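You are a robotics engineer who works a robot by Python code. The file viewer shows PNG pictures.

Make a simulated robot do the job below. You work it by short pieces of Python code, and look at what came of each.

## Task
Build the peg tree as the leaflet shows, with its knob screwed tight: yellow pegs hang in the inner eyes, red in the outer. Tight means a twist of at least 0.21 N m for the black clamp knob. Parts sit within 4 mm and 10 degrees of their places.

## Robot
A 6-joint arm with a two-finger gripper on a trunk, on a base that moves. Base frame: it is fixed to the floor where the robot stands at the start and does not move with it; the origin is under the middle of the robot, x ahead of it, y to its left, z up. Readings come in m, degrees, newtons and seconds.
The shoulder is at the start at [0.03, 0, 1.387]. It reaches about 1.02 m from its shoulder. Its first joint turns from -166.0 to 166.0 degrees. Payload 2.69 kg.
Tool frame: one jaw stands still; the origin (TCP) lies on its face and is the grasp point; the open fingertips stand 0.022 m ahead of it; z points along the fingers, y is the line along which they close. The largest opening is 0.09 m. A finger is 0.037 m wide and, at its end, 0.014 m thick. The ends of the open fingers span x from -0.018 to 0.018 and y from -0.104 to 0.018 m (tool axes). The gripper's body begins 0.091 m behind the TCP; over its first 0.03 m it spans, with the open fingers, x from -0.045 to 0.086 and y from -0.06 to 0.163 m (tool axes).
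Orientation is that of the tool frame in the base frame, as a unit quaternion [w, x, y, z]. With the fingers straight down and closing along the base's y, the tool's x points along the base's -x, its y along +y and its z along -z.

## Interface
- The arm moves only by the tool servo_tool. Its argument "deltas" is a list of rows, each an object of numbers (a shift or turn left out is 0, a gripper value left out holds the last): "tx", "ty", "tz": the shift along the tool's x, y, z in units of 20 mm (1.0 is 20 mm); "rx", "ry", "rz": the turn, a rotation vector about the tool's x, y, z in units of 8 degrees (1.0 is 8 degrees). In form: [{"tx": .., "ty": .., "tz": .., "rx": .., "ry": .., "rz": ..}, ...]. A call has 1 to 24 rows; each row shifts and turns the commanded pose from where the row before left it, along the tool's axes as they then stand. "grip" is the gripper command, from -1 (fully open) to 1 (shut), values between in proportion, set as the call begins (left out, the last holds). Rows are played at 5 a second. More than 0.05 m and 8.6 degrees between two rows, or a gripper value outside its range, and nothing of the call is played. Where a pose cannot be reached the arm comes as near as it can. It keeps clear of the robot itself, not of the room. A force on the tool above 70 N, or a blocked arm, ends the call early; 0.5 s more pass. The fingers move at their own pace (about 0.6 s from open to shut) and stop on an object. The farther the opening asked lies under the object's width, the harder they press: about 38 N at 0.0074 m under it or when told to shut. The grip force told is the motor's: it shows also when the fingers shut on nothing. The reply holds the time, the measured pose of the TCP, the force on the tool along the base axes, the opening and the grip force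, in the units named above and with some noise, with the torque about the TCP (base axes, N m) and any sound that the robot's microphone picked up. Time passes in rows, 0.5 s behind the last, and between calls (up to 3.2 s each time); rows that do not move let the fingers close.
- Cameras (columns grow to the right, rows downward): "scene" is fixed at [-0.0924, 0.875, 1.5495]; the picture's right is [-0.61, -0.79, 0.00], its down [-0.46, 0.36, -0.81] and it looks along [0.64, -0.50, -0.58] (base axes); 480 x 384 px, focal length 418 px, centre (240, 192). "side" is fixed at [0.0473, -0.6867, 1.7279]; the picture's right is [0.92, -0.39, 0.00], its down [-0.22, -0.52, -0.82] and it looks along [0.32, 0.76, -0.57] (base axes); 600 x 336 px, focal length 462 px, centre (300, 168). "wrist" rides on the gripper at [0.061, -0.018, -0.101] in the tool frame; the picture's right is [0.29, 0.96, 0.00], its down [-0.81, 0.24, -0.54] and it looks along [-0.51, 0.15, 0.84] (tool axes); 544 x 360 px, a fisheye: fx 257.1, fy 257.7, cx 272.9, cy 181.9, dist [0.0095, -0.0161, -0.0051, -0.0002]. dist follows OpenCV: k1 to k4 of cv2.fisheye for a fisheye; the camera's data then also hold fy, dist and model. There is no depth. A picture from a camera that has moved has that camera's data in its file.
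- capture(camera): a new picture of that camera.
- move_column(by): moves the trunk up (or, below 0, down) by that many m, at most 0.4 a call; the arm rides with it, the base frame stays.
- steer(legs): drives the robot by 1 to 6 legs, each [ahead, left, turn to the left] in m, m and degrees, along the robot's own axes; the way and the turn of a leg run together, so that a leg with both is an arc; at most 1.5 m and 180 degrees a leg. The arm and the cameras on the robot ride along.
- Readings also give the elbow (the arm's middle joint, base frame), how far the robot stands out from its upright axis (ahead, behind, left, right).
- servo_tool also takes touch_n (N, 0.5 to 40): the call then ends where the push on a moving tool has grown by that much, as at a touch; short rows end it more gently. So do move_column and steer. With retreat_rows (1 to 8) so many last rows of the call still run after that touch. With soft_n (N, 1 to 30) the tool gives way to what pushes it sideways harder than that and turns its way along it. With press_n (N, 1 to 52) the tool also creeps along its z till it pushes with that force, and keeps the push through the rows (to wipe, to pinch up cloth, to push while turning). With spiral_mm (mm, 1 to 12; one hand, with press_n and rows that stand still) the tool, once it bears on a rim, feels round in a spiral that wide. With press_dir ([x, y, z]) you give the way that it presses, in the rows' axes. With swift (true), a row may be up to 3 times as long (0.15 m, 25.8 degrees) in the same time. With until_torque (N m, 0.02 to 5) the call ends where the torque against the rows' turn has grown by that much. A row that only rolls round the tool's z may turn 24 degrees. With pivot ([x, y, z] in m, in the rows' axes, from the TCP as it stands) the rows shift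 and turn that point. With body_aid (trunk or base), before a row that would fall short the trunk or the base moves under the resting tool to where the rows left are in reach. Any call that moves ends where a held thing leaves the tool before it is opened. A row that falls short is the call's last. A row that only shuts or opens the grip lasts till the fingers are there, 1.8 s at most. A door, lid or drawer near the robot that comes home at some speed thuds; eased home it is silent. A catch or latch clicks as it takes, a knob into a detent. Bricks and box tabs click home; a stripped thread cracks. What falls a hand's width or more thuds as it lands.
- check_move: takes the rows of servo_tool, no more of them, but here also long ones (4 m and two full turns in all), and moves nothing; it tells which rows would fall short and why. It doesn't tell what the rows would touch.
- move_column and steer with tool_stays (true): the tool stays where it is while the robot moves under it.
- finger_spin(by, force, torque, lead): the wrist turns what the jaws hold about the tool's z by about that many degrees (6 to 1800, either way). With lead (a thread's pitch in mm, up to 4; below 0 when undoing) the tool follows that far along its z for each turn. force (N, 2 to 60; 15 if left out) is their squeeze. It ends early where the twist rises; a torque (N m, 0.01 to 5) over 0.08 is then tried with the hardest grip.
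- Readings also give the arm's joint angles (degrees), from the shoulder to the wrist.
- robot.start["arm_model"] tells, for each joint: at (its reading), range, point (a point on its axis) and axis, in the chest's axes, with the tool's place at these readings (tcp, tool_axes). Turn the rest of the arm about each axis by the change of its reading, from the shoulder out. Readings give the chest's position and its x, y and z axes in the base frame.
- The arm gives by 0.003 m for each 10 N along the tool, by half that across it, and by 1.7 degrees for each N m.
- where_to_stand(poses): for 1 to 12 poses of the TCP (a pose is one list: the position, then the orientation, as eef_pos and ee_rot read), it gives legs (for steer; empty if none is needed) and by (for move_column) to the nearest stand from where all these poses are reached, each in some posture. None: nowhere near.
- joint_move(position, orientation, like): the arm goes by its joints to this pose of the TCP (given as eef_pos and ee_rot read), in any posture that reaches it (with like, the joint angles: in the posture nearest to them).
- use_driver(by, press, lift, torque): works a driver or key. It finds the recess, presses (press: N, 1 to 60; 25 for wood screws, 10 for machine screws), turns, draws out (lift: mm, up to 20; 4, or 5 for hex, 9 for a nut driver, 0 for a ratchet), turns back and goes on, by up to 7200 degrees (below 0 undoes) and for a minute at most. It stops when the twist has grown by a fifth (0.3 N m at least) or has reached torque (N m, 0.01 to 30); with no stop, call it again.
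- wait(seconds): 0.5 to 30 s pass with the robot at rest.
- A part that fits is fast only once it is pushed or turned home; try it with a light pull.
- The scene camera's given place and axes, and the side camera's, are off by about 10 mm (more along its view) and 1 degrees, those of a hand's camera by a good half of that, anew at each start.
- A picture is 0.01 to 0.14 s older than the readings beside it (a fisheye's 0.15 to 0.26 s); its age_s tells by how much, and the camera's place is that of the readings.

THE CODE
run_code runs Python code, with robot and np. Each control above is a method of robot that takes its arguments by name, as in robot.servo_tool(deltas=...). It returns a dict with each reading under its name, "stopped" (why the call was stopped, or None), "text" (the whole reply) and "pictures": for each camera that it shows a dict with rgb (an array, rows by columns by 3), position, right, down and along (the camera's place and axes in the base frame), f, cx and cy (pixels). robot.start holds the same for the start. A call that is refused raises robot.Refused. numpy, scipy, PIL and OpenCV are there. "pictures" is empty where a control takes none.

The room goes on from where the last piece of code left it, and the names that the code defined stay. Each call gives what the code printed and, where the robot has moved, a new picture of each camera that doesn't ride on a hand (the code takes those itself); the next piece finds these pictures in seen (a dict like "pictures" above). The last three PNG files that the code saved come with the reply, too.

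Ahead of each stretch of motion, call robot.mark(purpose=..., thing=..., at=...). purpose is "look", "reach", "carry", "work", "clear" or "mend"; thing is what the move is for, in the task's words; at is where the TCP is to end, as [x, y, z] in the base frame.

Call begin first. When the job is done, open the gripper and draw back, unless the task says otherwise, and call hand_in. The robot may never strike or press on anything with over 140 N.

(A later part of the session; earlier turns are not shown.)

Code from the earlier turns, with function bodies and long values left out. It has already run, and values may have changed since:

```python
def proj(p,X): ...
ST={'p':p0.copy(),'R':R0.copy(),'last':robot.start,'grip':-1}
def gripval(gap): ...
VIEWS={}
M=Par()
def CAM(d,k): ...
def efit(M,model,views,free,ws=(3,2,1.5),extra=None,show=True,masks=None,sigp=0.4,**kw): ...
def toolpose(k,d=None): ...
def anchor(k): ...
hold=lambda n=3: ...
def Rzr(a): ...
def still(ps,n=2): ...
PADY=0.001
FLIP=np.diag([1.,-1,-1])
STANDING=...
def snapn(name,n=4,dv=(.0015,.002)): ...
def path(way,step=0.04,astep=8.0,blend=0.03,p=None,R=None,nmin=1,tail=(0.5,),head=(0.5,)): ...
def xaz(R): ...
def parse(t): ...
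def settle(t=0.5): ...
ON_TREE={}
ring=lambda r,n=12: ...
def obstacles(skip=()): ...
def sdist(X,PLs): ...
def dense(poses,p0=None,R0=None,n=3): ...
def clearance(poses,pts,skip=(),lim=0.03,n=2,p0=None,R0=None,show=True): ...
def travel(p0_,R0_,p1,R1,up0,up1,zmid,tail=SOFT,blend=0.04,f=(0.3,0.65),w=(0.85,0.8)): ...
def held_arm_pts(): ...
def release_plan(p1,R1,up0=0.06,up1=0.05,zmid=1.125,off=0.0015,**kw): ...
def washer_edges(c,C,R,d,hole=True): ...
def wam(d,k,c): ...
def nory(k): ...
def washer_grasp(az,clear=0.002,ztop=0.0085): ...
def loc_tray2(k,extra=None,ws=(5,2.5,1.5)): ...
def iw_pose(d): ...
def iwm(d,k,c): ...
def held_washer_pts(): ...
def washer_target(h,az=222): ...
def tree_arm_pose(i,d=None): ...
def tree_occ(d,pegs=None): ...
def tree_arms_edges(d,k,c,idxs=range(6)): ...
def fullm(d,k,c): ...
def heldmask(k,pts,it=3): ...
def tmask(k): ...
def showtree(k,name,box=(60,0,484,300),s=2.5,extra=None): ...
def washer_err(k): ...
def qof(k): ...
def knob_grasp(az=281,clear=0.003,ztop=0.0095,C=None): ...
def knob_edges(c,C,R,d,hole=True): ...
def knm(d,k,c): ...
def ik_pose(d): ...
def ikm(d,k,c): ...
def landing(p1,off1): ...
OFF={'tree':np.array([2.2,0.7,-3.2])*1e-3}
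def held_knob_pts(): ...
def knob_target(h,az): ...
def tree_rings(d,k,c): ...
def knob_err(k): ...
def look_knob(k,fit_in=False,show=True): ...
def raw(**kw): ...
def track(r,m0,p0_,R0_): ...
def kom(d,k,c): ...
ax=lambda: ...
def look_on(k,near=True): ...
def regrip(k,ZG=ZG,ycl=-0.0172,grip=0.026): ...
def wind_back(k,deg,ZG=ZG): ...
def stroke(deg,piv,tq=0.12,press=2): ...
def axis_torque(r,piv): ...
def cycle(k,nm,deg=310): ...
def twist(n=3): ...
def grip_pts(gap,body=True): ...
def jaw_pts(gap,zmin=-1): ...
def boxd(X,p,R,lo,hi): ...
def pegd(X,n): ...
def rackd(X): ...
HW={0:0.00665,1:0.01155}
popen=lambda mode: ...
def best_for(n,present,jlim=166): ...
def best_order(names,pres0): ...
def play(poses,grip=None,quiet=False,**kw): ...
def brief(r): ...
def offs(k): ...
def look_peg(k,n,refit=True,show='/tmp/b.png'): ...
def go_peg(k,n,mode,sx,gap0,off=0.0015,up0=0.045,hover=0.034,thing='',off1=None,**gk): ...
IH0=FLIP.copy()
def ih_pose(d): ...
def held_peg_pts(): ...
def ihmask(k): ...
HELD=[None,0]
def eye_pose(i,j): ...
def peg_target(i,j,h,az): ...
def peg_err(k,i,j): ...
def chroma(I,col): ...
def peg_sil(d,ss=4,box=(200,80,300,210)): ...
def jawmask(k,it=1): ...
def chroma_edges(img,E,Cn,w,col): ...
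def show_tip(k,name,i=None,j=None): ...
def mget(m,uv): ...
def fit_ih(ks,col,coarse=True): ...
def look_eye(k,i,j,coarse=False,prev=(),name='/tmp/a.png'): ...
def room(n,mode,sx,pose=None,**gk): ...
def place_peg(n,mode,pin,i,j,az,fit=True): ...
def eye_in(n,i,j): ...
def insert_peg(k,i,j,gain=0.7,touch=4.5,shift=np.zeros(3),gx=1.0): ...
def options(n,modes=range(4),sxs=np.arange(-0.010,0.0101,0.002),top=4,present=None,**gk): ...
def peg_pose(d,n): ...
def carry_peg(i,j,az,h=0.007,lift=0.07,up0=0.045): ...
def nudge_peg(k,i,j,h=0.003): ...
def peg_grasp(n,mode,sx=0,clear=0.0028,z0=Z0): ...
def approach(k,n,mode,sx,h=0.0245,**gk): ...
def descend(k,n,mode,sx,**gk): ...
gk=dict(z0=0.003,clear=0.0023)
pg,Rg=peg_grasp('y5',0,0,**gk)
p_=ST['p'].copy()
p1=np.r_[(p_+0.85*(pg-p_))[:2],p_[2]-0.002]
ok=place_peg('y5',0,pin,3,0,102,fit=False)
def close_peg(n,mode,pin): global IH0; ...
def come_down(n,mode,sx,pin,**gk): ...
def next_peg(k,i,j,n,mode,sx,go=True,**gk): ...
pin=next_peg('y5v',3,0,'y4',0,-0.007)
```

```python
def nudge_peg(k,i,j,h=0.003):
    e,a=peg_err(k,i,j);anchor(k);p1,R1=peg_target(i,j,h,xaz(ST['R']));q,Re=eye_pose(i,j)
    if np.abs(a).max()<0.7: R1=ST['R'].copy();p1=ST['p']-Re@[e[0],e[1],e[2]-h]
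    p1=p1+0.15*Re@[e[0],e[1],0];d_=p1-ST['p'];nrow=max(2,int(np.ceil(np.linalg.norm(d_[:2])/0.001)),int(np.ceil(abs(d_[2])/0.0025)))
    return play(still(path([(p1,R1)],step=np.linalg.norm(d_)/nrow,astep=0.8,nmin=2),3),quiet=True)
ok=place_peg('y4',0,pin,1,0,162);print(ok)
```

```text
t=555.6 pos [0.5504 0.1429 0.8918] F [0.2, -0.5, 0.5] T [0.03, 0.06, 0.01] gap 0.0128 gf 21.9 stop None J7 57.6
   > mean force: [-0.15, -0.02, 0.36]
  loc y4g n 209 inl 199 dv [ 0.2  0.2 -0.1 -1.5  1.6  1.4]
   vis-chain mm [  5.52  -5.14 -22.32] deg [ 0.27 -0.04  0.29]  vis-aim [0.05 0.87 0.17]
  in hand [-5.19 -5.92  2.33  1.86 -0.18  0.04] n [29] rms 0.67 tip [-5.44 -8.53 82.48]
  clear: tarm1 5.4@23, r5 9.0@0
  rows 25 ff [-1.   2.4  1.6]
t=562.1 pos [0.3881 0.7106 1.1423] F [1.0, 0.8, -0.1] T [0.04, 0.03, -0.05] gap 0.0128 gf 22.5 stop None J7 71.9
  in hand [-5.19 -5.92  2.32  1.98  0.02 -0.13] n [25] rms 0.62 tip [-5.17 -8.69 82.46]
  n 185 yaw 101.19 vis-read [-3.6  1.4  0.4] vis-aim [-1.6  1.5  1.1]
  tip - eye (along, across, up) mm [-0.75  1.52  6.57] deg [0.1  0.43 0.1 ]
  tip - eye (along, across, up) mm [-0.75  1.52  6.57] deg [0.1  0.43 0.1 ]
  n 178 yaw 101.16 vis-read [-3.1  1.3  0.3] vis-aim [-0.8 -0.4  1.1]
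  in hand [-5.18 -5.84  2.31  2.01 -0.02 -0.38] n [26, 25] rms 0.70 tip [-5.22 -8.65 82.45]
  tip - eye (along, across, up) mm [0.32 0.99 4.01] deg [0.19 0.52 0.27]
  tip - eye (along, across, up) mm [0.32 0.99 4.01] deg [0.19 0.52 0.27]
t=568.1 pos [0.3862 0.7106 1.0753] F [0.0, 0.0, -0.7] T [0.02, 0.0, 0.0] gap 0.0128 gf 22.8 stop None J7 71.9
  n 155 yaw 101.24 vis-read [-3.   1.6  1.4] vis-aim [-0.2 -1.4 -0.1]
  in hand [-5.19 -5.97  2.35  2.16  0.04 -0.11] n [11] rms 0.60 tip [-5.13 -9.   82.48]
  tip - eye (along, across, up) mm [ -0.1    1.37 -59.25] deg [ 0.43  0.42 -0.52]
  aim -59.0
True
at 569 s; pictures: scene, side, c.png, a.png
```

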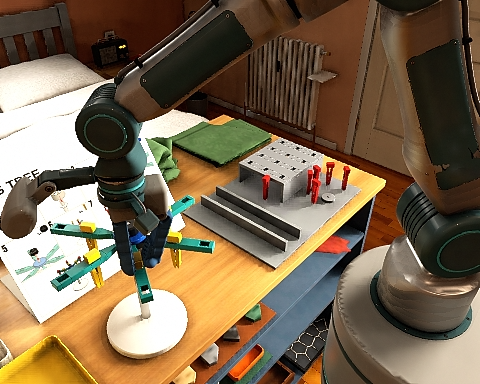

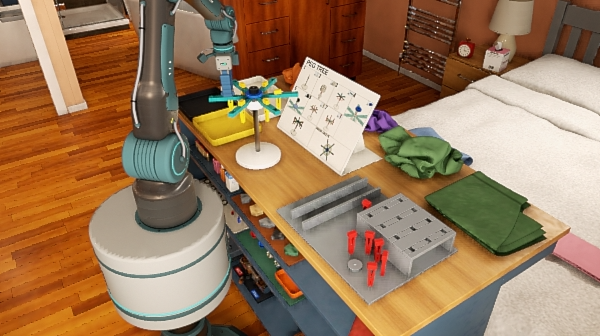

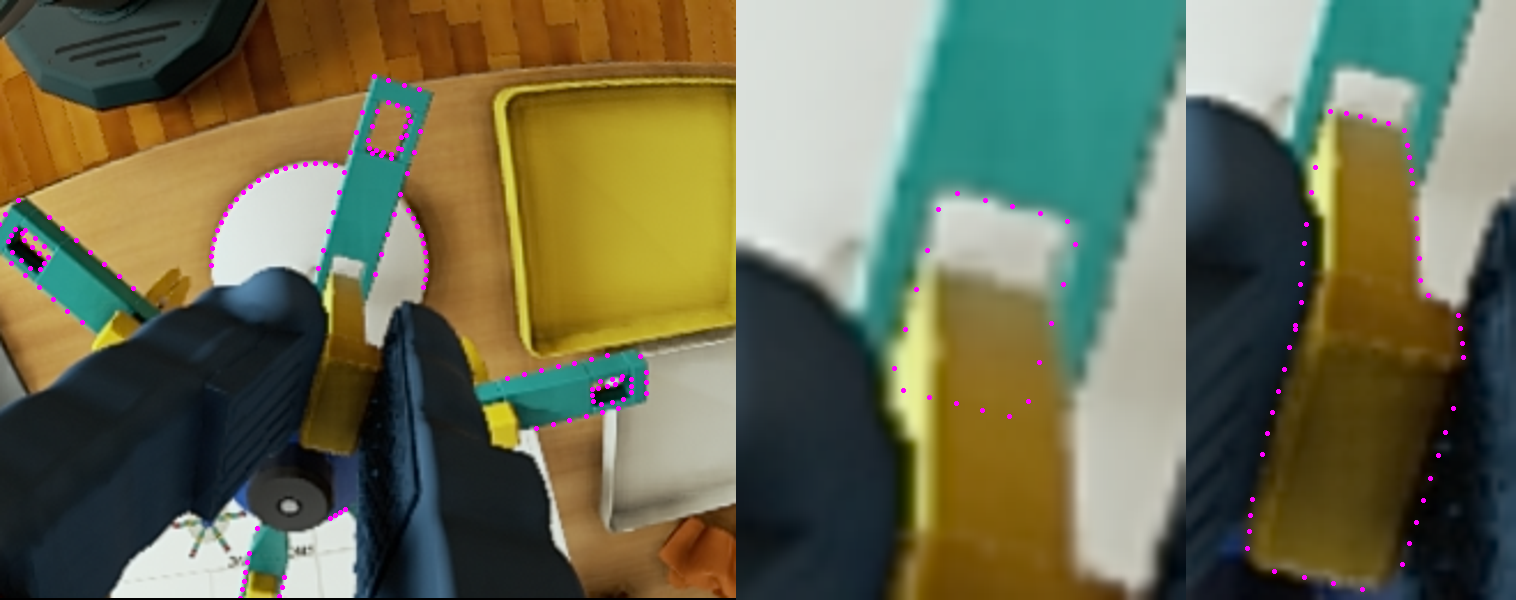

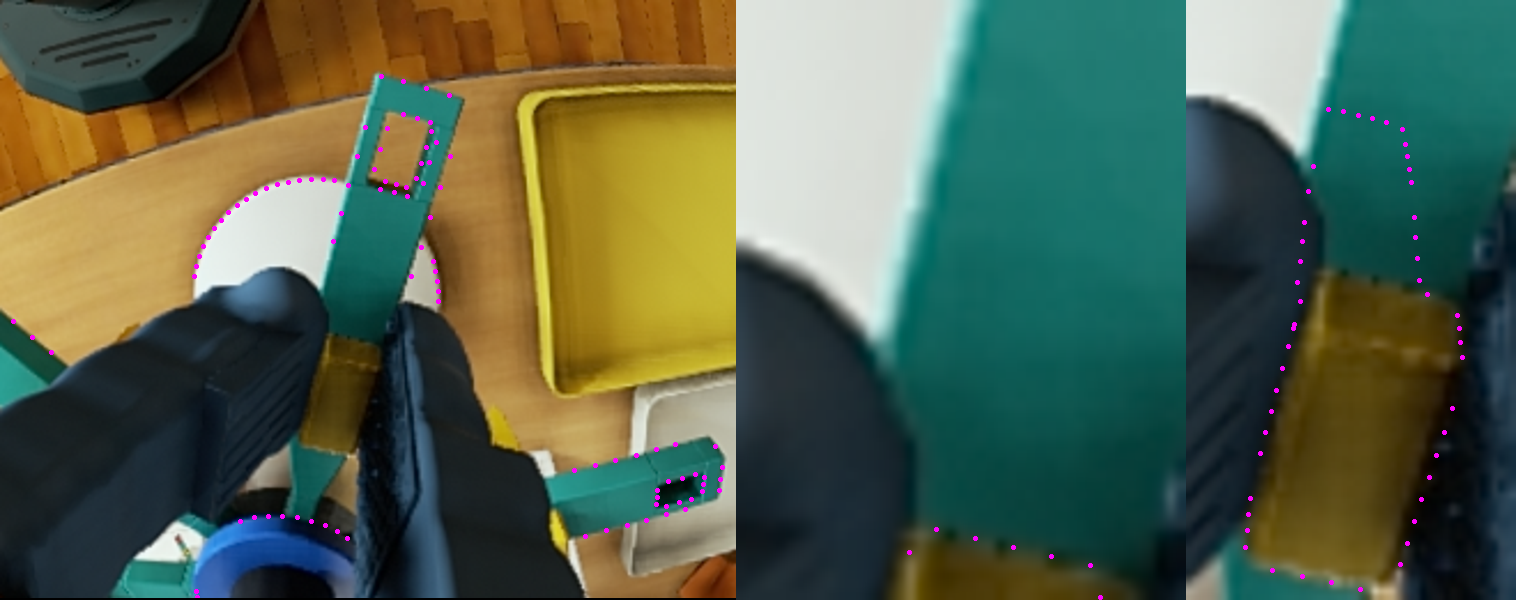

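```python
print(STANDING,{n:np.round(M.v[n]*[1e3,1e3,57.3],1) for n in STANDING})
for n in STANDING: options(n,z0=0.003)
print('--- without r1,r2,r5');
for n in ('r3','r4'): options(n,present=['r3','r4'],z0=0.003)
print('--- alone')
for n in ('r3','r4'): options(n,present=[],z0=0.003)
```

```text
['r1', 'r2', 'r3', 'r4', 'r5', 'r6'] {'r1': array([-100. ,   35.1,  -39.5]), 'r2': array([-49.5,  43.7,  40.2]), 'r3': array([-30.1,  88.8, -22.1]), 'r4': array([-30.1, 124.4, -53.1]), 'r5': array([-68.1, 152.4,  -9.3]), 'r6': array([ 50.5, 230. ,  99.7])}
   r1 (1, 0, 82, [('r2', 9.7), ('r3', 58.2)])
   r1 (2, 0, -8, [('r2', 8.1), ('r3', 51.6)])
   r1 (1, 2, 81, [('r2', 11.6), ('r3', 60.2)])
   r1 (2, -2, -8, [('r2', 9.9), ('r3', 51.6)])
   r1 (3, -4, -99, [('r2', 8.9), ('rack', 61.5)])
   r1 (0, 6, 170, [('r2', 9.4), ('rack', 68.4)])
   r1 (3, -6, -99, [('r2', 10.9), ('rack', 62.7)])
   r1 (0, 4, 170, [('r2', 7.6), ('rack', 66.9)])
   r2 (0, 0, 96, [('r3', 11.1), ('r1', 12.6)])
   r2 (2, 0, -84, [('r3', 15.3), ('rack', 17.2)])
   r2 (0, -2, 96, [('r3', 9.3), ('r1', 14.5)])
   r2 (2, -2, -84, [('r1', 15.6), ('r3', 17.2)])
   r2 (1, 10, 7, [('r1', 6.9), ('rack', 10.0)])
   r2 (3, -10, -175, [('r3', 5.6), ('rack', 6.9)])
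   r2 (1, 8, 7, [('r1', 5.4), ('rack', 11.3)])
   r2 (3, -8, -175, [('r3', 4.9), ('rack', 8.0)])
   r3 (1, 10, 72, [('rack', 1.7), ('r2', 14.2)])
   r3 (1, 8, 73, [('rack', 1.3), ('r4', 12.9)])
   r4 (0, 10, -164, [('rack', 4.0), ('r5', 4.4)])
   r4 (0, 8, -164, [('rack', 3.0), ('r3', 5.1)])
   r4 (2, -10, 18, [('r3', 1.8), ('r5', 3.7)])
   r5 (0, 0, 152, [('r4', 11.2), ('r3', 30.6)])
   r5 (0, -2, 153, [('r4', 9.2), ('r3', 29.4)])
   r5 (2, -4, -26, [('r4', 9.8), ('r3', 26.7)])
   r5 (2, -2, -26, [('r4', 7.8), ('r3', 24.9)])
   r5 (1, -10, 65, [('r4', 7.0), ('rack', 35.0)])
   r5 (1, -8, 65, [('r4', 5.6), ('rack', 35.3)])
   r5 (3, 10, -116, [('r4', 1.9), ('rack', 28.6)])
   r6 (2, 10, -121, [('rack', 5.2)])
   r6 (2, 8, -122, [('rack', 3.3)])
   r6 (0, -10, 59, [('rack', 2.3)])
   r6 (0, -8, 59, [('rack', 0.9)])
--- without r1,r2,r5
   r3 (1, 10, 72, [('rack', 1.7), ('r4', 14.6)])
   r3 (1, 8, 73, [('rack', 1.3), ('r4', 12.9)])
   r4 (0, 10, -164, [('rack', 4.0), ('r3', 7.1)])
   r4 (0, 8, -164, [('rack', 3.0), ('r3', 5.1)])
   r4 (2, -10, 18, [('r3', 1.8), ('rack', 6.8)])
--- alone
   r3 (2, -4, -16, [('rack', 8.5)])
   r3 (2, -6, -16, [('rack', 10.4)])
   r3 (0, 8, 162, [('rack', 8.7)])
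   r3 (0, 10, 162, [('rack', 10.4)])
   r3 (1, 10, 72, [('rack', 1.7)])
   r3 (1, 8, 73, [('rack', 1.3)])
   r4 (1, 10, 106, [('rack', 6.9)])
   r4 (2, -10, 18, [('rack', 6.8)])
   r4 (2, -8, 18, [('rack', 5.7)])
   r4 (1, 8, 106, [('rack', 5.4)])
   r4 (3, -10, -74, [('rack', 4.0)])
   r4 (0, 10, -164, [('rack', 4.0)])
   r4 (0, 8, -164, [('rack', 3.0)])
   r4 (3, -8, -73, [('rack', 2.5)])
at 569 s; pictures: none, as the robot has not moved
```

```python
pin=next_peg('y4v',1,0,'r1',2,-0.002)
```

```text
clear: 
t=576.1 pos [ 0.5301 -0.0174  0.925 ] F [-0.3, 0.3, 0.2] T [0.02, 0.02, 0.0] gap 0.0203 gf 0.0 stop None J7 -8.2
  loc r1p n 230 inl 217 dv [ 0.3 -0.9 -0.5 -0.6  1.3  0.1]
   vis-chain mm [  5.19  -9.95 -22.11] deg [ 0.24 -0.04  0.39]  vis-aim [ 0.67 -3.32 -4.51]
   r1 moved [ 0.24  0.27 -1.39] n 20
   head top in tool [ 0.  -2.6 36.8] yaw -1.6
/tmp/b.png box (110, 20, 430, 300) s 3
   room r1 2 -2 [('r2', 9.3), ('r3', 51.5), ('rack', 71.8)]
  loc r1q n 228 inl 217 dv [ 0.2 -1.6 -0.2 -1.2  3.   0.2]
   vis-chain mm [  5.84  -7.71 -22.92] deg [ 0.32 -0.18  0.38]  vis-aim [ 0.68  2.19 -0.84]
   head top in tool [-2.1 -9.9 25.6] yaw 0.0
/tmp/b.png box (110, 20, 430, 300) s 3
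  loc r1q n 231 inl 222 dv [-0.3  0.3 -0.6 -1.8  2.8  3.9]
   vis-chain mm [  5.92  -7.61 -22.19] deg [ 0.42 -0.35  0.37]  vis-aim [0.06 0.1  0.74]
   head top in tool [-2.  -8.9 25.6] yaw 0.0
/tmp/b.png box (110, 20, 430, 300) s 3
t=581.7 pos [ 0.5293 -0.0112  0.891 ] F [-0.5, 1.0, -0.7] T [-0.02, 0.01, 0.01] gap 0.0203 gf 0.0 stop None J7 -5.9
  loc r1d n 221 inl 208 dv [ 0.2 -0.3 -0.1 -3.2  1.7  0.4]
   vis-chain mm [  5.67  -7.09 -21.68] deg [ 0.15 -0.12  0.38]  vis-aim [-0.39  0.35  0.52]
   head top in tool [-2.5 -8.5  2.6] yaw -0.0
/tmp/b.png box (110, 20, 430, 300) s 3
at 582 s; pictures: scene, side, b.png
```

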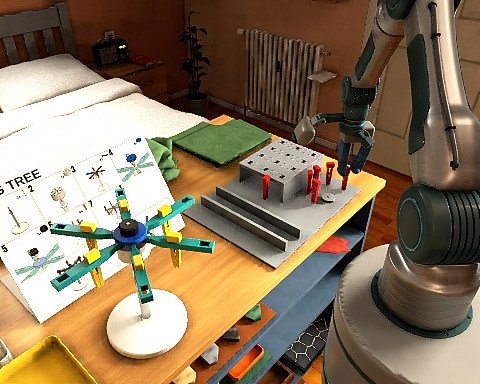

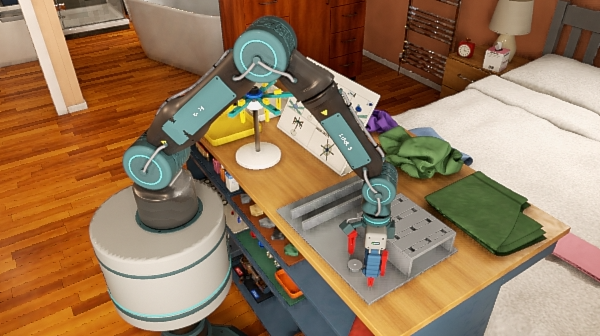

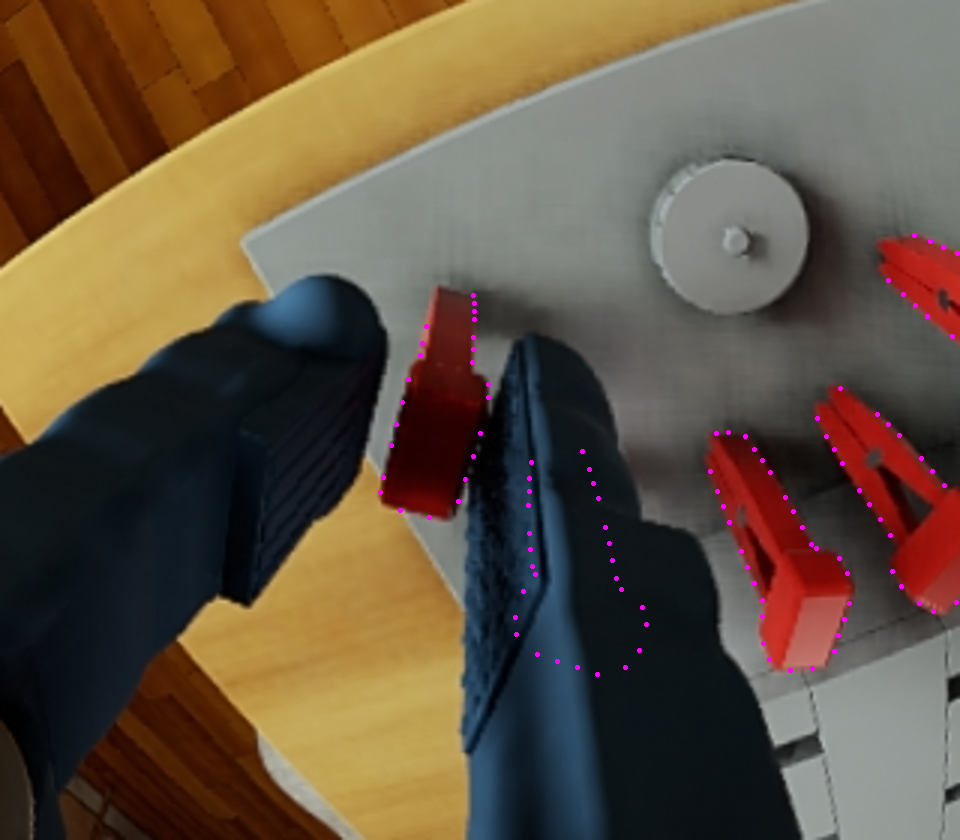

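```python
def come_down(n,mode,sx,pin,**gk):
    k=n+'p';y0=PADY-gk.get('clear',0.0028)-HW[mode%2];rm=room(n,mode,sx,**gk)
    if rm<0.003: return None
    for it in range(3):
        ey,ex=pin[1]-y0,pin[0]-sx
        if -0.0022<ey<0.0013 and abs(ex)<(0.0015 if rm<0.006 else 0.004): break
        anchor(k);pg,Rg=peg_grasp(n,mode,sx,**gk);p_=ST['p'].copy();z=max(pg[2]+0.0245-0.001*it,p_[2]-0.012) if it==0 else p_[2]-0.0008
        p1=np.r_[(p_+0.75*(pg-p_))[:2],z];nrow=max(2,int(np.ceil(np.linalg.norm((p1-p_)[:2])/0.0012)))
        play(still(path([(p1,Rg)],step=np.linalg.norm(p1-p_)/nrow,astep=2,nmin=2),3),quiet=True);k=n+'q';pin=look_peg(k,n,refit=False)
    else: print('not settled');return None
    r,pin=descend(k,n,mode,sx,**gk);return None if r['stopped'] else pin
ok=place_peg('r1',2,pin,5,1,222);print(ok)
```

```text
t=583.4 pos [ 0.5279 -0.0104  0.8908] F [-0.6, -0.1, 1.0] T [0.0, 0.01, -0.02] gap 0.0129 gf 22.4 stop None J7 -6.0
   > mean force: [-0.15, -0.08, 0.15]
  loc r1g n 207 inl 194 dv [-0.  -0.5 -1.  -1.4  2.3  3.2]
   vis-chain mm [  4.7   -6.85 -21.91] deg [ 0.3  -0.01  0.34]  vis-aim [-0.97  0.24 -0.23]
  in hand [-3.22 -6.01  2.59  2.2  -0.22 -0.2 ] n [27] rms 0.74 tip [-3.53 -9.09 82.72]
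  clear: tarm5 6.9@28, r2 8.6@0
  rows 30 ff [0.6 0.6 0.1]
t=591.6 pos [0.5577 0.7713 1.1442] F [0.2, -0.3, 0.4] T [0.02, 0.05, -0.01] gap 0.0129 gf 21.7 stop None J7 2.8
  in hand [-3.07 -5.87  2.32  2.14 -0.26 -0.2 ] n [33] rms 0.62 tip [-3.44 -8.87 82.46]
  n 113 yaw 101.3 vis-read [-1.   2.   0.8] vis-aim [1.9 0.2 1.7]
  tip - eye (along, across, up) mm [ 1.15 -2.58  9.04] deg [-0.62 -0.58 -0.46]
  tip - eye (along, across, up) mm [ 1.15 -2.58  9.04] deg [-0.62 -0.58 -0.46]
  n 113 yaw 101.25 vis-read [-1.1  2.2  2. ] vis-aim [ 0.9 -0.  -0.4]
  in hand [-3.19 -5.86  2.45  1.97 -0.28 -0.41] n [32, 33] rms 0.51 tip [-3.59 -8.61 82.59]
  tip - eye (along, across, up) mm [ 0.93 -0.51  2.76] deg [-0.57 -0.7  -0.21]
  tip - eye (along, across, up) mm [ 0.93 -0.51  2.76] deg [-0.57 -0.7  -0.21]
t=597.5 pos [0.5536 0.7741 1.0758] F [0.6, 0.6, -0.3] T [0.01, -0.01, -0.02] gap 0.0129 gf 22.3 stop None J7 2.8
  n 85 yaw 101.17 vis-read [0.3 2.2 1.7] vis-aim [-0.1  1.1 -0.3]
  in hand [-3.02 -5.88  2.28  2.41 -0.09 -0.29] n [20] rms 0.46 tip [-3.15 -9.26 82.4 ]
  tip - eye (along, across, up) mm [ -0.25   2.96 -58.5 ] deg [-0.63 -0.33 -0.26]
  aim -59.2
True
at 598 s; pictures: scene, side, c.png, a.png
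```

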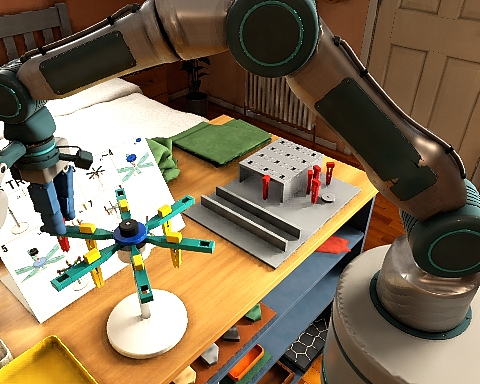

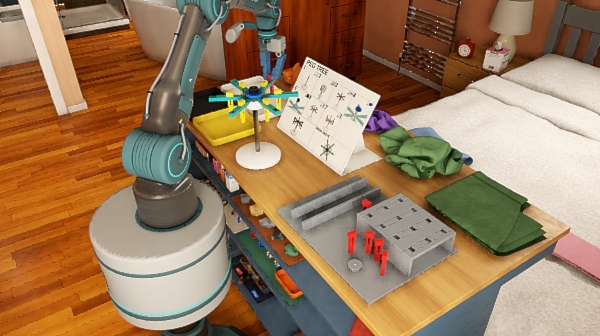

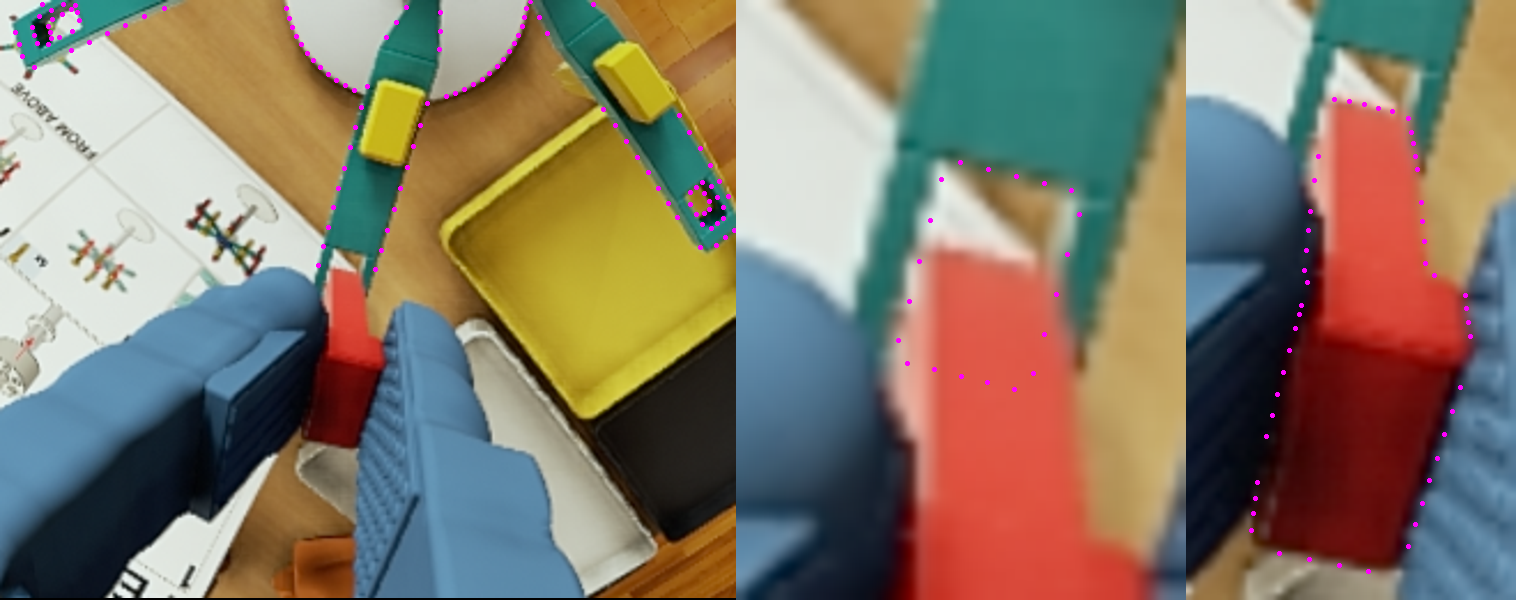

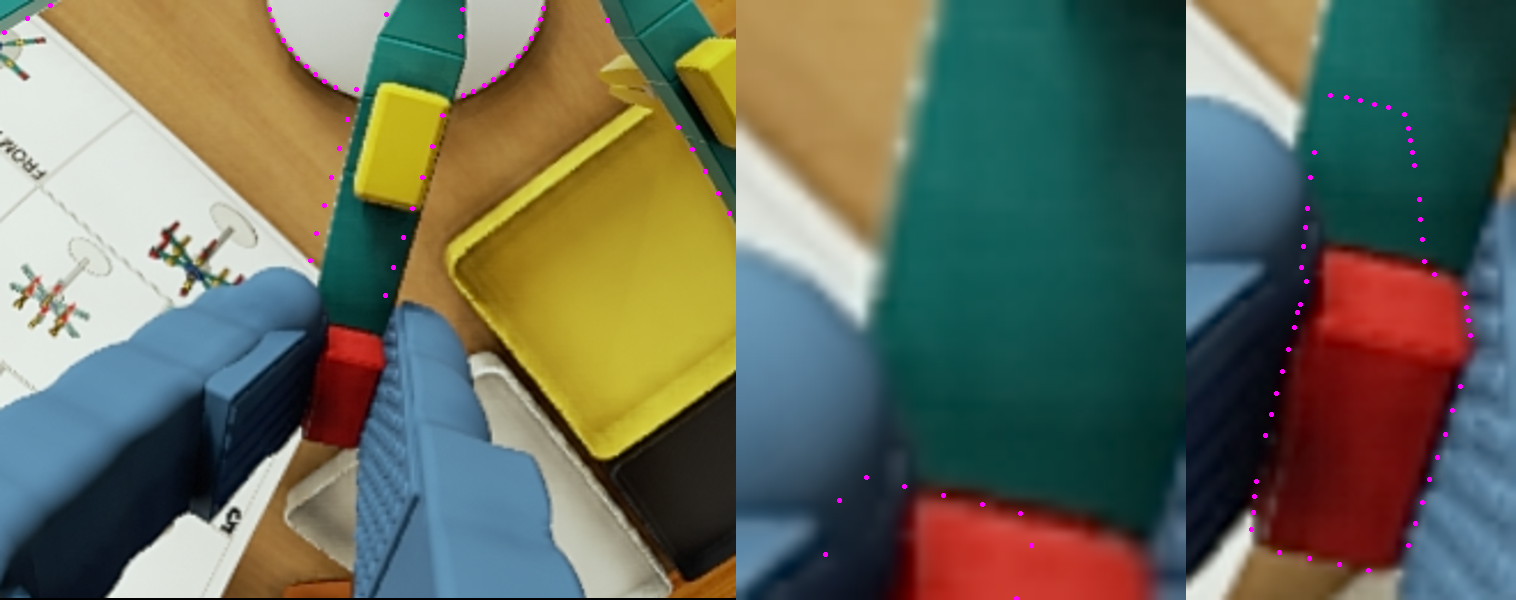

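```python
k='r1v'
for i in range(6): print(i,np.round(M.v['ta%d'%i]*[1e3,1e3,1e3,57.3,57.3,57.3],2))
M.add('dv_'+k,M.v['dv_r1u'],[.0012]*3+[.0015]*3);M.add('ta5',M.v['ta5']+[0,0,0,0.015,0,0],[.0003,.0003,.0003,.03,.005,.005]);M.add('pyaw',np.radians(101.25),0.01)
F=efit(M,fullm,[k],['dv_'+k,'pyaw','ta5'],ws=(6,3,1.5),masks=tmask,thr=5);print(np.degrees(M.v['pyaw']),np.degrees(M.v['ta5'][3]),(toolpose(k)[0]-VIEWS[k]['tool'][0])*1000)
peg_err(k,5,1);showtree(k,'/tmp/a.png',box=(20,0,524,260),s=2.4)
```

```text
0 [-0.3  -0.09  0.06  1.12 -0.64 -0.12]
1 [ 0.6   0.15  0.27  1.2  -0.24 -0.17]
2 [ 0.71 -0.25  0.86  0.42 -0.15 -0.6 ]
3 [-0.55  0.11  0.04 -0.17 -0.44  0.15]
4 [-0.14 -0.01 -0.38  1.   -0.62  0.04]
5 [-0.21  0.52 -0.9   1.18 -0.55 -0.77]
rms 0.8418493069162929
   dv_r1v [-0.0005  0.0016  0.0009 -0.0039 -0.0012 -0.0001] +- [0.0002 0.0002 0.0001 0.0009 0.0008 0.0015]
   pyaw 1.76613 +- 0.00158
   ta5 [-0.0003  0.0005 -0.001   0.0575 -0.0083 -0.012 ] +- [0.0003 0.0002 0.0003 0.0027 0.0048 0.0047]
  used {'r1v': (95, 1040)}
101.19162435048642 3.2933758535733038 [0.1778 2.4623 1.6742]
  tip - eye (along, across, up) mm [  0.35  -0.6  -58.51] deg [-0.36 -0.53 -2.28]
/tmp/a.png box (20, 0, 524, 260) s 2.4
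at 598 s; pictures: a.png
```

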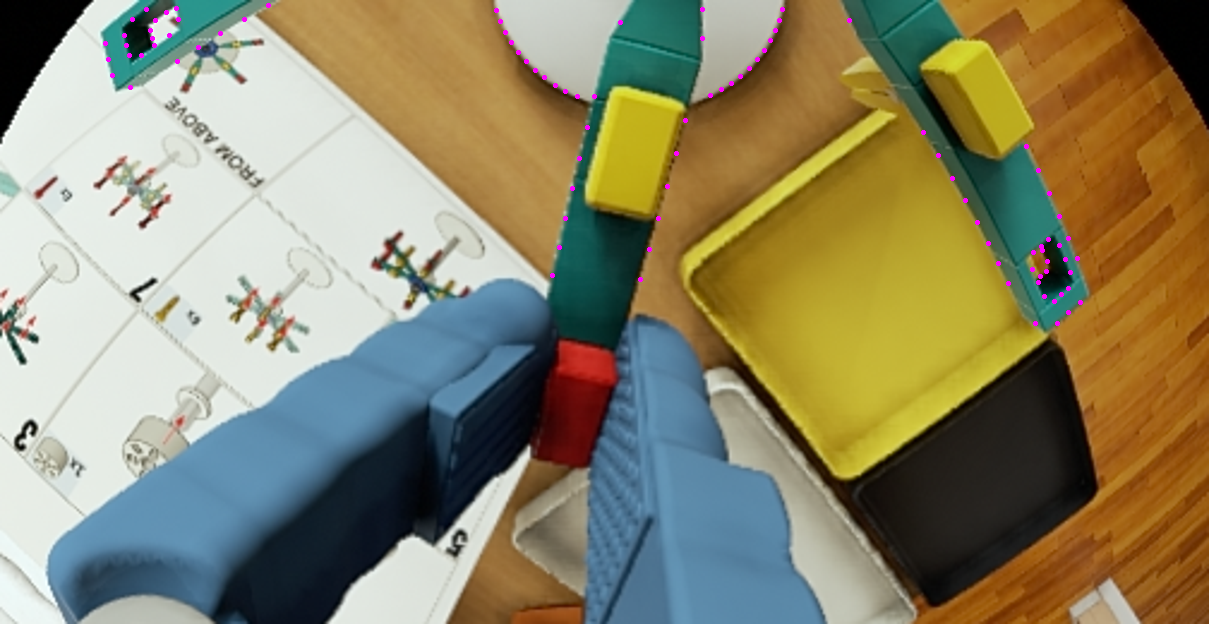

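```python
def look_arm_yaw(k,i,guess):
    v=snapn(k,6,(.002,.0015));v['held']=[held_peg_pts()];v['on_tree']=dict(ON_TREE)
    best=None;t0=M.v['ta%d'%i].copy();y0=M.v['pyaw'].copy()
    for g in guess:
        M.add('dv_'+k,DVG,[.0012]*3+[.0015]*3);t=t0.copy();t[3]=np.radians(g);M.add('ta%d'%i,t,[.0002,.0002,.0003,.03,.004,.004]);M.add('pyaw',y0,0.003)
        F=efit(M,fullm,[k],['dv_'+k,'pyaw','ta%d'%i],ws=(4,2.5,1.5),masks=tmask,thr=5,show=False)
        c=CAM(M.v,k);q,nn,ok=F[k];res=np.abs(np.sum((proj(c,fullm(M.v,k,c)[ok,:3])-q[ok])*nn[ok],1));sc=(res<0.6).sum()
        if best is None or sc>best[0]: best=(sc,{n:M.v[n].copy() for n in ('dv_'+k,'pyaw','ta%d'%i)})
    M.v.update(best[1]);OFF['tree']=offs(k);print('  inliers',best[0],'arm headings',[round(float(np.degrees(M.v['pyaw']+M.v['ta%d'%n][3])),1) for n in range(6)])
anchor('r1v');q,Re=eye_pose(5,1);pt,Rt=ST['p'].copy(),ST['R'].copy()
robot.mark(purpose='mend',thing='straighten the arm with the red peg',at=[float(x) for x in pt-0.004*Re[:,1]])
r=play(still([(pt-d*Re[:,1],Rt) for d in np.arange(0.0008,0.0041,0.0008)],2),touch_n=5);settle()
DVG=M.v['dv_r1v'].copy();look_arm_yaw('r1w',5,(0.5,1.3,2.1));peg_err('r1w',5,1);showtree('r1w','/tmp/a.png',box=(20,0,524,260),s=2.4)
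```

```text
t=599.8 pos [0.5568 0.7713 1.0771] F [1.1, 1.2, -0.1] T [-0.03, 0.0, 0.01] gap 0.0129 gf 22.2 stop None J7 2.5
   > mean force: [0.42, 0.24, -0.22]
  inliers 82 arm headings [102.3, 102.4, 101.6, 101.0, 102.2, 102.9]
  tip - eye (along, across, up) mm [  0.1   -1.65 -58.58] deg [-0.34 -0.68 -0.64]
/tmp/a.png box (20, 0, 524, 260) s 2.4
at 600 s; pictures: scene, side, a.png
```

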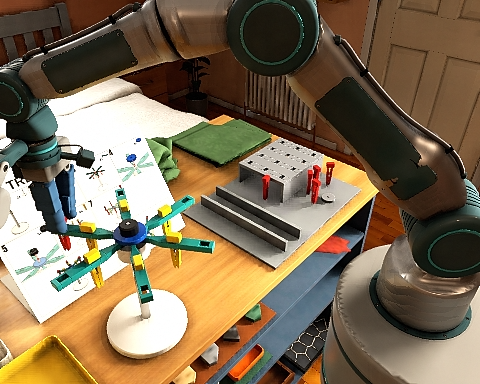

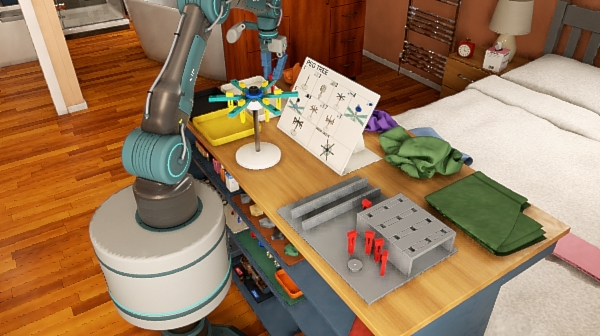

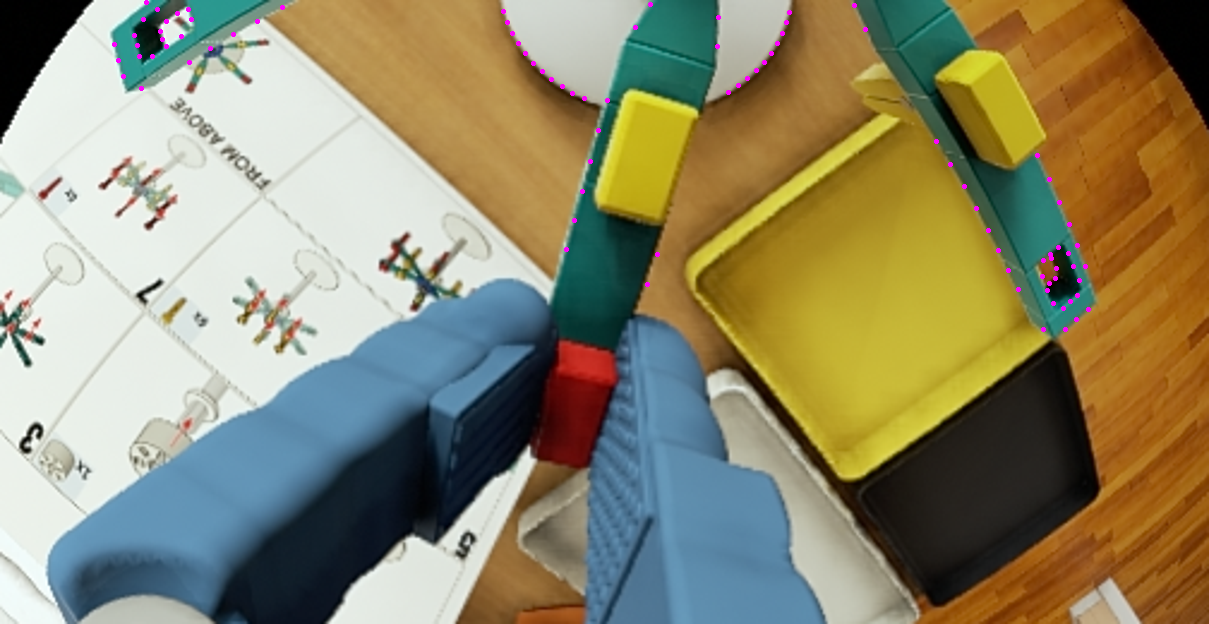

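```python
def insert_peg(k,i,j,gain=0.6,touch=4.5,shift=np.zeros(3),gx=0.8):
    e,a=peg_err(k,i,j);anchor(k);q,Re=eye_pose(i,j);pt,Rt=ST['p'].copy(),ST['R'].copy();base=pt-Re@[e[0]*gx,e[1]*gain,e[2]]+shift
    end=-(0.0672-max(0.009-M.v['ih'][2],0)-0.0015);h=min(max(e[2]-0.001,0.0008),0.003) if e[2]>-0.001 else e[2]-0.001;hs=[h]
    while h>end: h=max(h-(0.0016 if h>-0.002 else 0.0049 if h>end+0.006 else 0.003),end);hs.append(h)
    r=play([(base+h*Re[:,2],Rt) for h in hs],touch_n=touch);return r,end
def eye_in(n,i,j):
    global DVG
    k=n+'t';e,a=look_eye(k,i,j,coarse=True,name='/tmp/c.png')
    if abs(e[1])>0.0007 or abs(e[0])>0.002 or np.abs(a[:2]).max()>1.3 or abs(a[2])>2.5 or e[2]>0.009:
        nudge_peg(k,i,j);k=n+'u';e,a=look_eye(k,i,j,prev=[n+'t'],name='/tmp/c.png')
    if abs(e[1])>0.0014 or abs(e[0])>0.0025 or e[2]<-0.0005: print('not centred');return None
    r,end=insert_peg(k,i,j);settle();DVG=M.v['dv_'+k].copy();g=np.degrees(M.v['ta%d'%i][3]);look_arm_yaw(n+'v',i,(g-1.3,g,g+1.3));e,a=peg_err(n+'v',i,j);print('  aim',round(end*1000,1))
    showtree(n+'v','/tmp/a.png',box=(20,0,524,260),s=2.2);return e[2]<end+0.004
pin=next_peg('r1w',5,1,'r5',2,-0.004)
```

```text
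clear: r5 14.2@18
t=607.2 pos [0.5335 0.1124 0.9216] F [0.7, 0.6, -0.9] T [0.02, 0.01, -0.02] gap 0.0198 gf 0.0 stop None J7 -26.5
  loc r5p n 128 inl 107 dv [ 0.3  0.1  1.  -3.2  0.9  0.5]
   vis-chain mm [  5.28  -6.05 -25.94] deg [ 0.46 -0.83  0.23]  vis-aim [-1.02 -0.25 -4.03]
   r5 moved [-0.24 -0.16 -1.  ] n 23
   head top in tool [ -3.4 -12.6  32.1] yaw -1.1
/tmp/b.png box (110, 20, 430, 300) s 3
   room r5 2 -4 [('r4', 10.3), ('r3', 27.3), ('rack', 50.4)]
  loc r5q n 133 inl 113 dv [-0.5 -1.5 -0.9 -3.9 -0.8  0.9]
   vis-chain mm [  7.06  -6.41 -25.11] deg [ 0.35 -0.7   0.21]  vis-aim [ 1.69 -0.4   0.85]
   head top in tool [-2.3 -9.  27.4] yaw 0.0
/tmp/b.png box (110, 20, 430, 300) s 3
t=611.3 pos [0.5342 0.1091 0.8916] F [0.0, -0.2, 0.3] T [0.01, -0.01, 0.01] gap 0.0198 gf 0.1 stop None J7 -25.0
  loc r5d n 117 inl 106 dv [-0.5 -0.7 -1.5 -4.8 -0.9 -0.4]
   vis-chain mm [  8.82  -5.77 -24.77] deg [ 0.21 -0.57  0.22]  vis-aim [1.45 0.49 0.37]
   head top in tool [-2.6 -8.9  2.4] yaw -0.0
/tmp/b.png box (110, 20, 430, 300) s 3
at 612 s; pictures: scene, side, b.png
```

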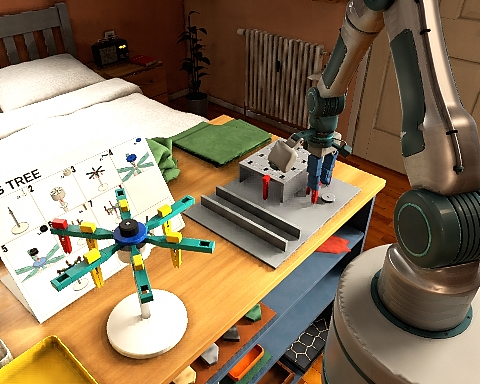

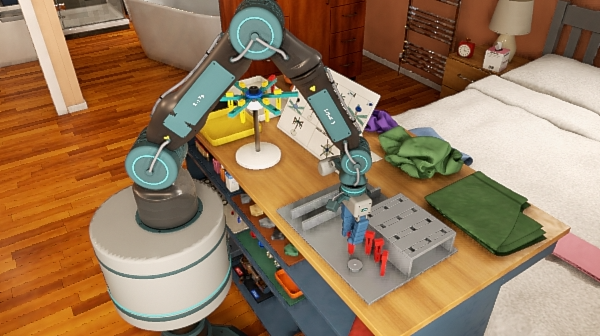

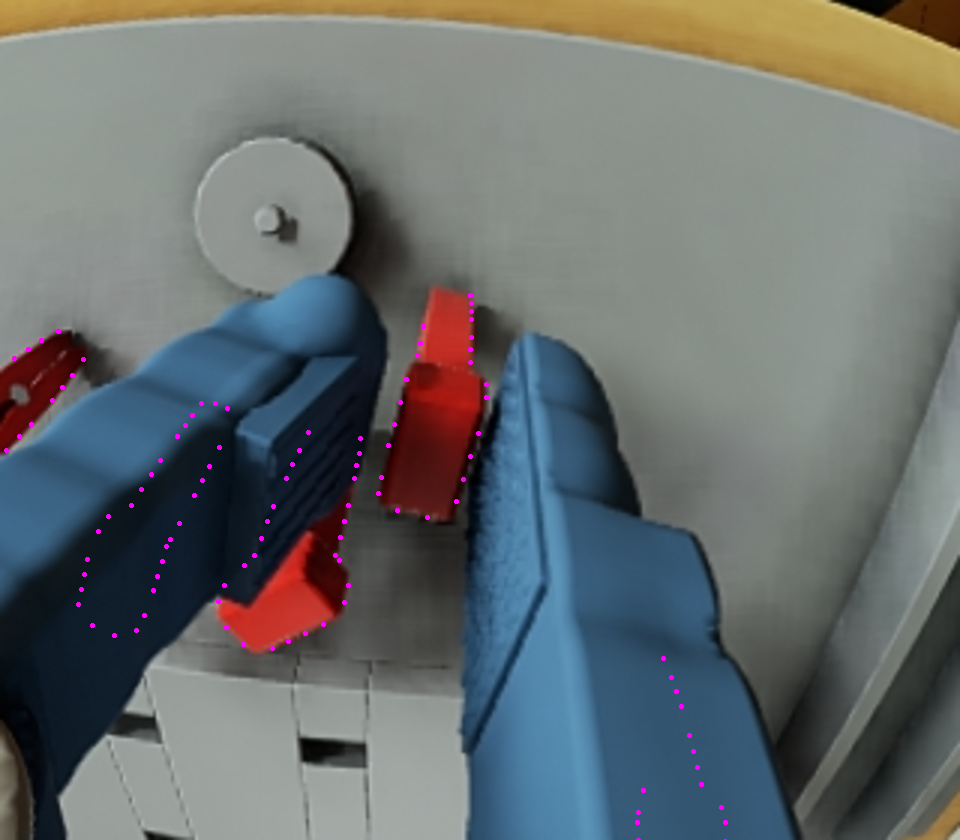

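```python
ok=place_peg('r5',2,pin,0,1,282);print(ok)
```

```text
t=613.0 pos [0.5337 0.1093 0.8917] F [0.8, 0.7, -0.5] T [-0.01, 0.01, 0.02] gap 0.013 gf 22.9 stop None J7 -25.1
   > mean force: [0.15, -0.25, 0.24]
  loc r5g n 90 inl 82 dv [ 0.3  0.8  0.2 -2.1 -0.6  0.9]
   vis-chain mm [  8.2   -5.76 -24.28] deg [ 0.38 -0.45  0.19]  vis-aim [-0.62  0.02  0.49]
  in hand [-2.93 -5.9   2.44  2.76 -0.26 -0.17] n [33] rms 0.63 tip [-3.3  -9.77 82.53]
  clear: tarm0 3.5@26, r4 7.5@0, stud 18.2@21
  rows 28 ff [-0.8  0.9  3.5]
t=620.5 pos [0.4312 0.8027 1.1449] F [-0.3, -0.3, -0.5] T [0.0, 0.07, 0.03] gap 0.013 gf 22.7 stop None J7 -47.3
  in hand [-2.76 -5.94  2.63  2.58 -0.32 -0.14] n [27] rms 0.64 tip [-3.21 -9.55 82.74]
  n 93 yaw 101.29 vis-read [-2.3  4.5 -0.8] vis-aim [-2.8  1.   3.4]
  tip - eye (along, across, up) mm [-0.03  1.21  7.14] deg [-0.46 -0.04 -0.3 ]
  tip - eye (along, across, up) mm [-0.03  1.21  7.14] deg [-0.46 -0.04 -0.3 ]
  n 94 yaw 101.33 vis-read [-2.7  3.6 -0.2] vis-aim [ 1.3  0.2 -0.5]
  in hand [-2.99 -5.91  2.77  2.49 -0.2  -0.14] n [28, 28] rms 0.67 tip [-3.27 -9.4  82.89]
  tip - eye (along, across, up) mm [-0.3  -1.2   2.87] deg [-0.68 -0.1  -0.25]
  tip - eye (along, across, up) mm [-0.3  -1.2   2.87] deg [-0.68 -0.1  -0.25]
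t=625.8 pos [0.4329 0.804  1.0747] F [1.3, 1.1, 1.3] T [0.0, -0.02, 0.0] gap 0.013 gf 21.8 stop None J7 -47.7
  inliers 63 arm headings [103.0, 102.4, 101.6, 101.0, 102.2, 102.9]
  tip - eye (along, across, up) mm [ -0.12  -2.02 -62.3 ] deg [-0.83 -0.07 -0.95]
  aim -59.5
/tmp/a.png box (20, 0, 524, 260) s 2.2
True
at 626 s; pictures: scene, side, c.png, a.png
```

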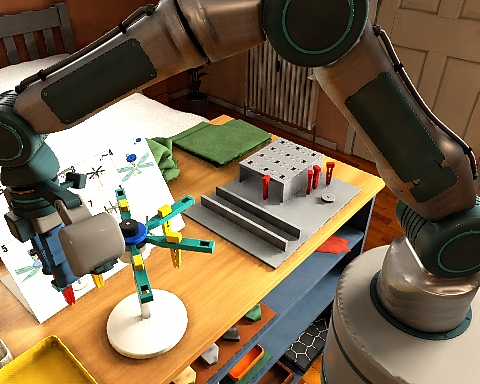

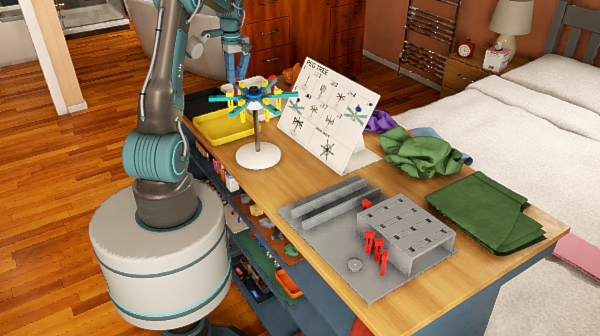

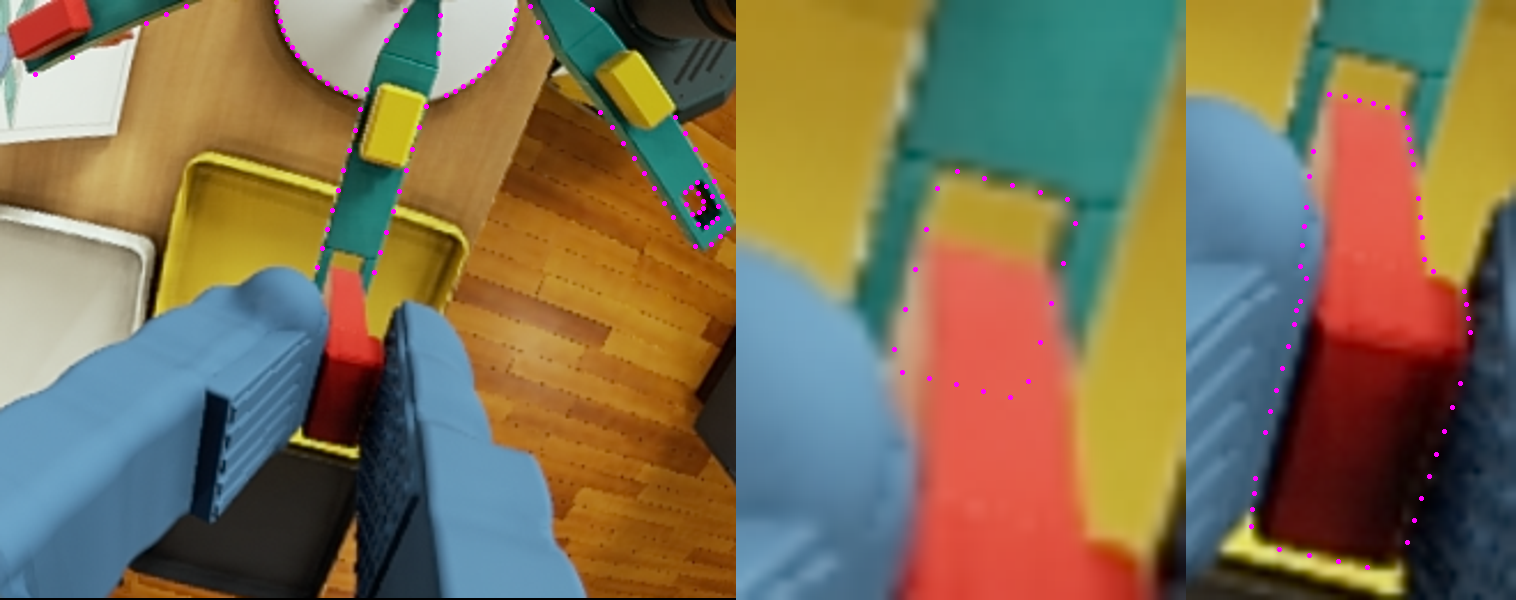

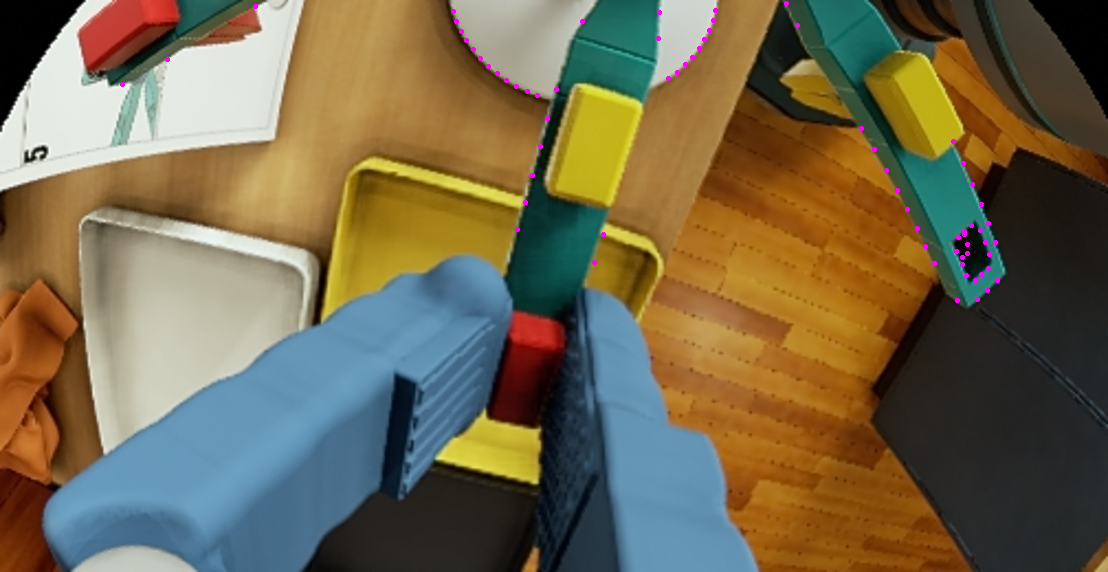

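```python
pin=next_peg('r5v',0,1,'r2',2,0)
```

```text
clear: 
t=633.7 pos [0.5721 0.0015 0.9253] F [-0.2, -1.3, 0.7] T [0.02, 0.0, -0.01] gap 0.02 gf 0.1 stop None J7 -83.8
  loc r2p n 129 inl 125 dv [-0.2 -0.2 -1.8 -0.5 -1.9  2.1]
   vis-chain mm [  8.73  -7.87 -25.51] deg [ 0.3  -0.75  0.37]  vis-aim [ 3.07 -2.19 -4.69]
   r2 moved [0.06 0.05 0.15] n 20
   head top in tool [ 0.8 -4.7 36.4] yaw -0.2
/tmp/b.png box (110, 20, 430, 300) s 3
   room r2 2 0 [('r3', 15.2), ('rack', 17.5), ('r4', 43.6)]
  loc r2q n 134 inl 130 dv [ 0.5 -0.2 -1.4 -0.1 -2.4  2.1]
   vis-chain mm [  8.11  -7.15 -25.42] deg [ 0.43 -0.47  0.12]  vis-aim [-0.74  0.69  0.12]
   head top in tool [ 0.2 -8.6 26.6] yaw 0.3
/tmp/b.png box (110, 20, 430, 300) s 3
t=637.8 pos [0.5682 0.0031 0.8935] F [-0.5, 0.7, -0.5] T [0.0, 0.0, 0.0] gap 0.02 gf 0.0 stop None J7 -84.7
  loc r2d n 112 inl 108 dv [ 1.1 -0.6 -0.9 -2.5 -2.1  0.6]
   vis-chain mm [  8.65  -7.2  -23.98] deg [ 0.63 -0.84  0.36]  vis-aim [ 0.34 -0.24  1.44]
   head top in tool [ 0.1 -8.   3.5] yaw -0.2
/tmp/b.png box (110, 20, 430, 300) s 3
at 638 s; pictures: scene, side, b.png
```

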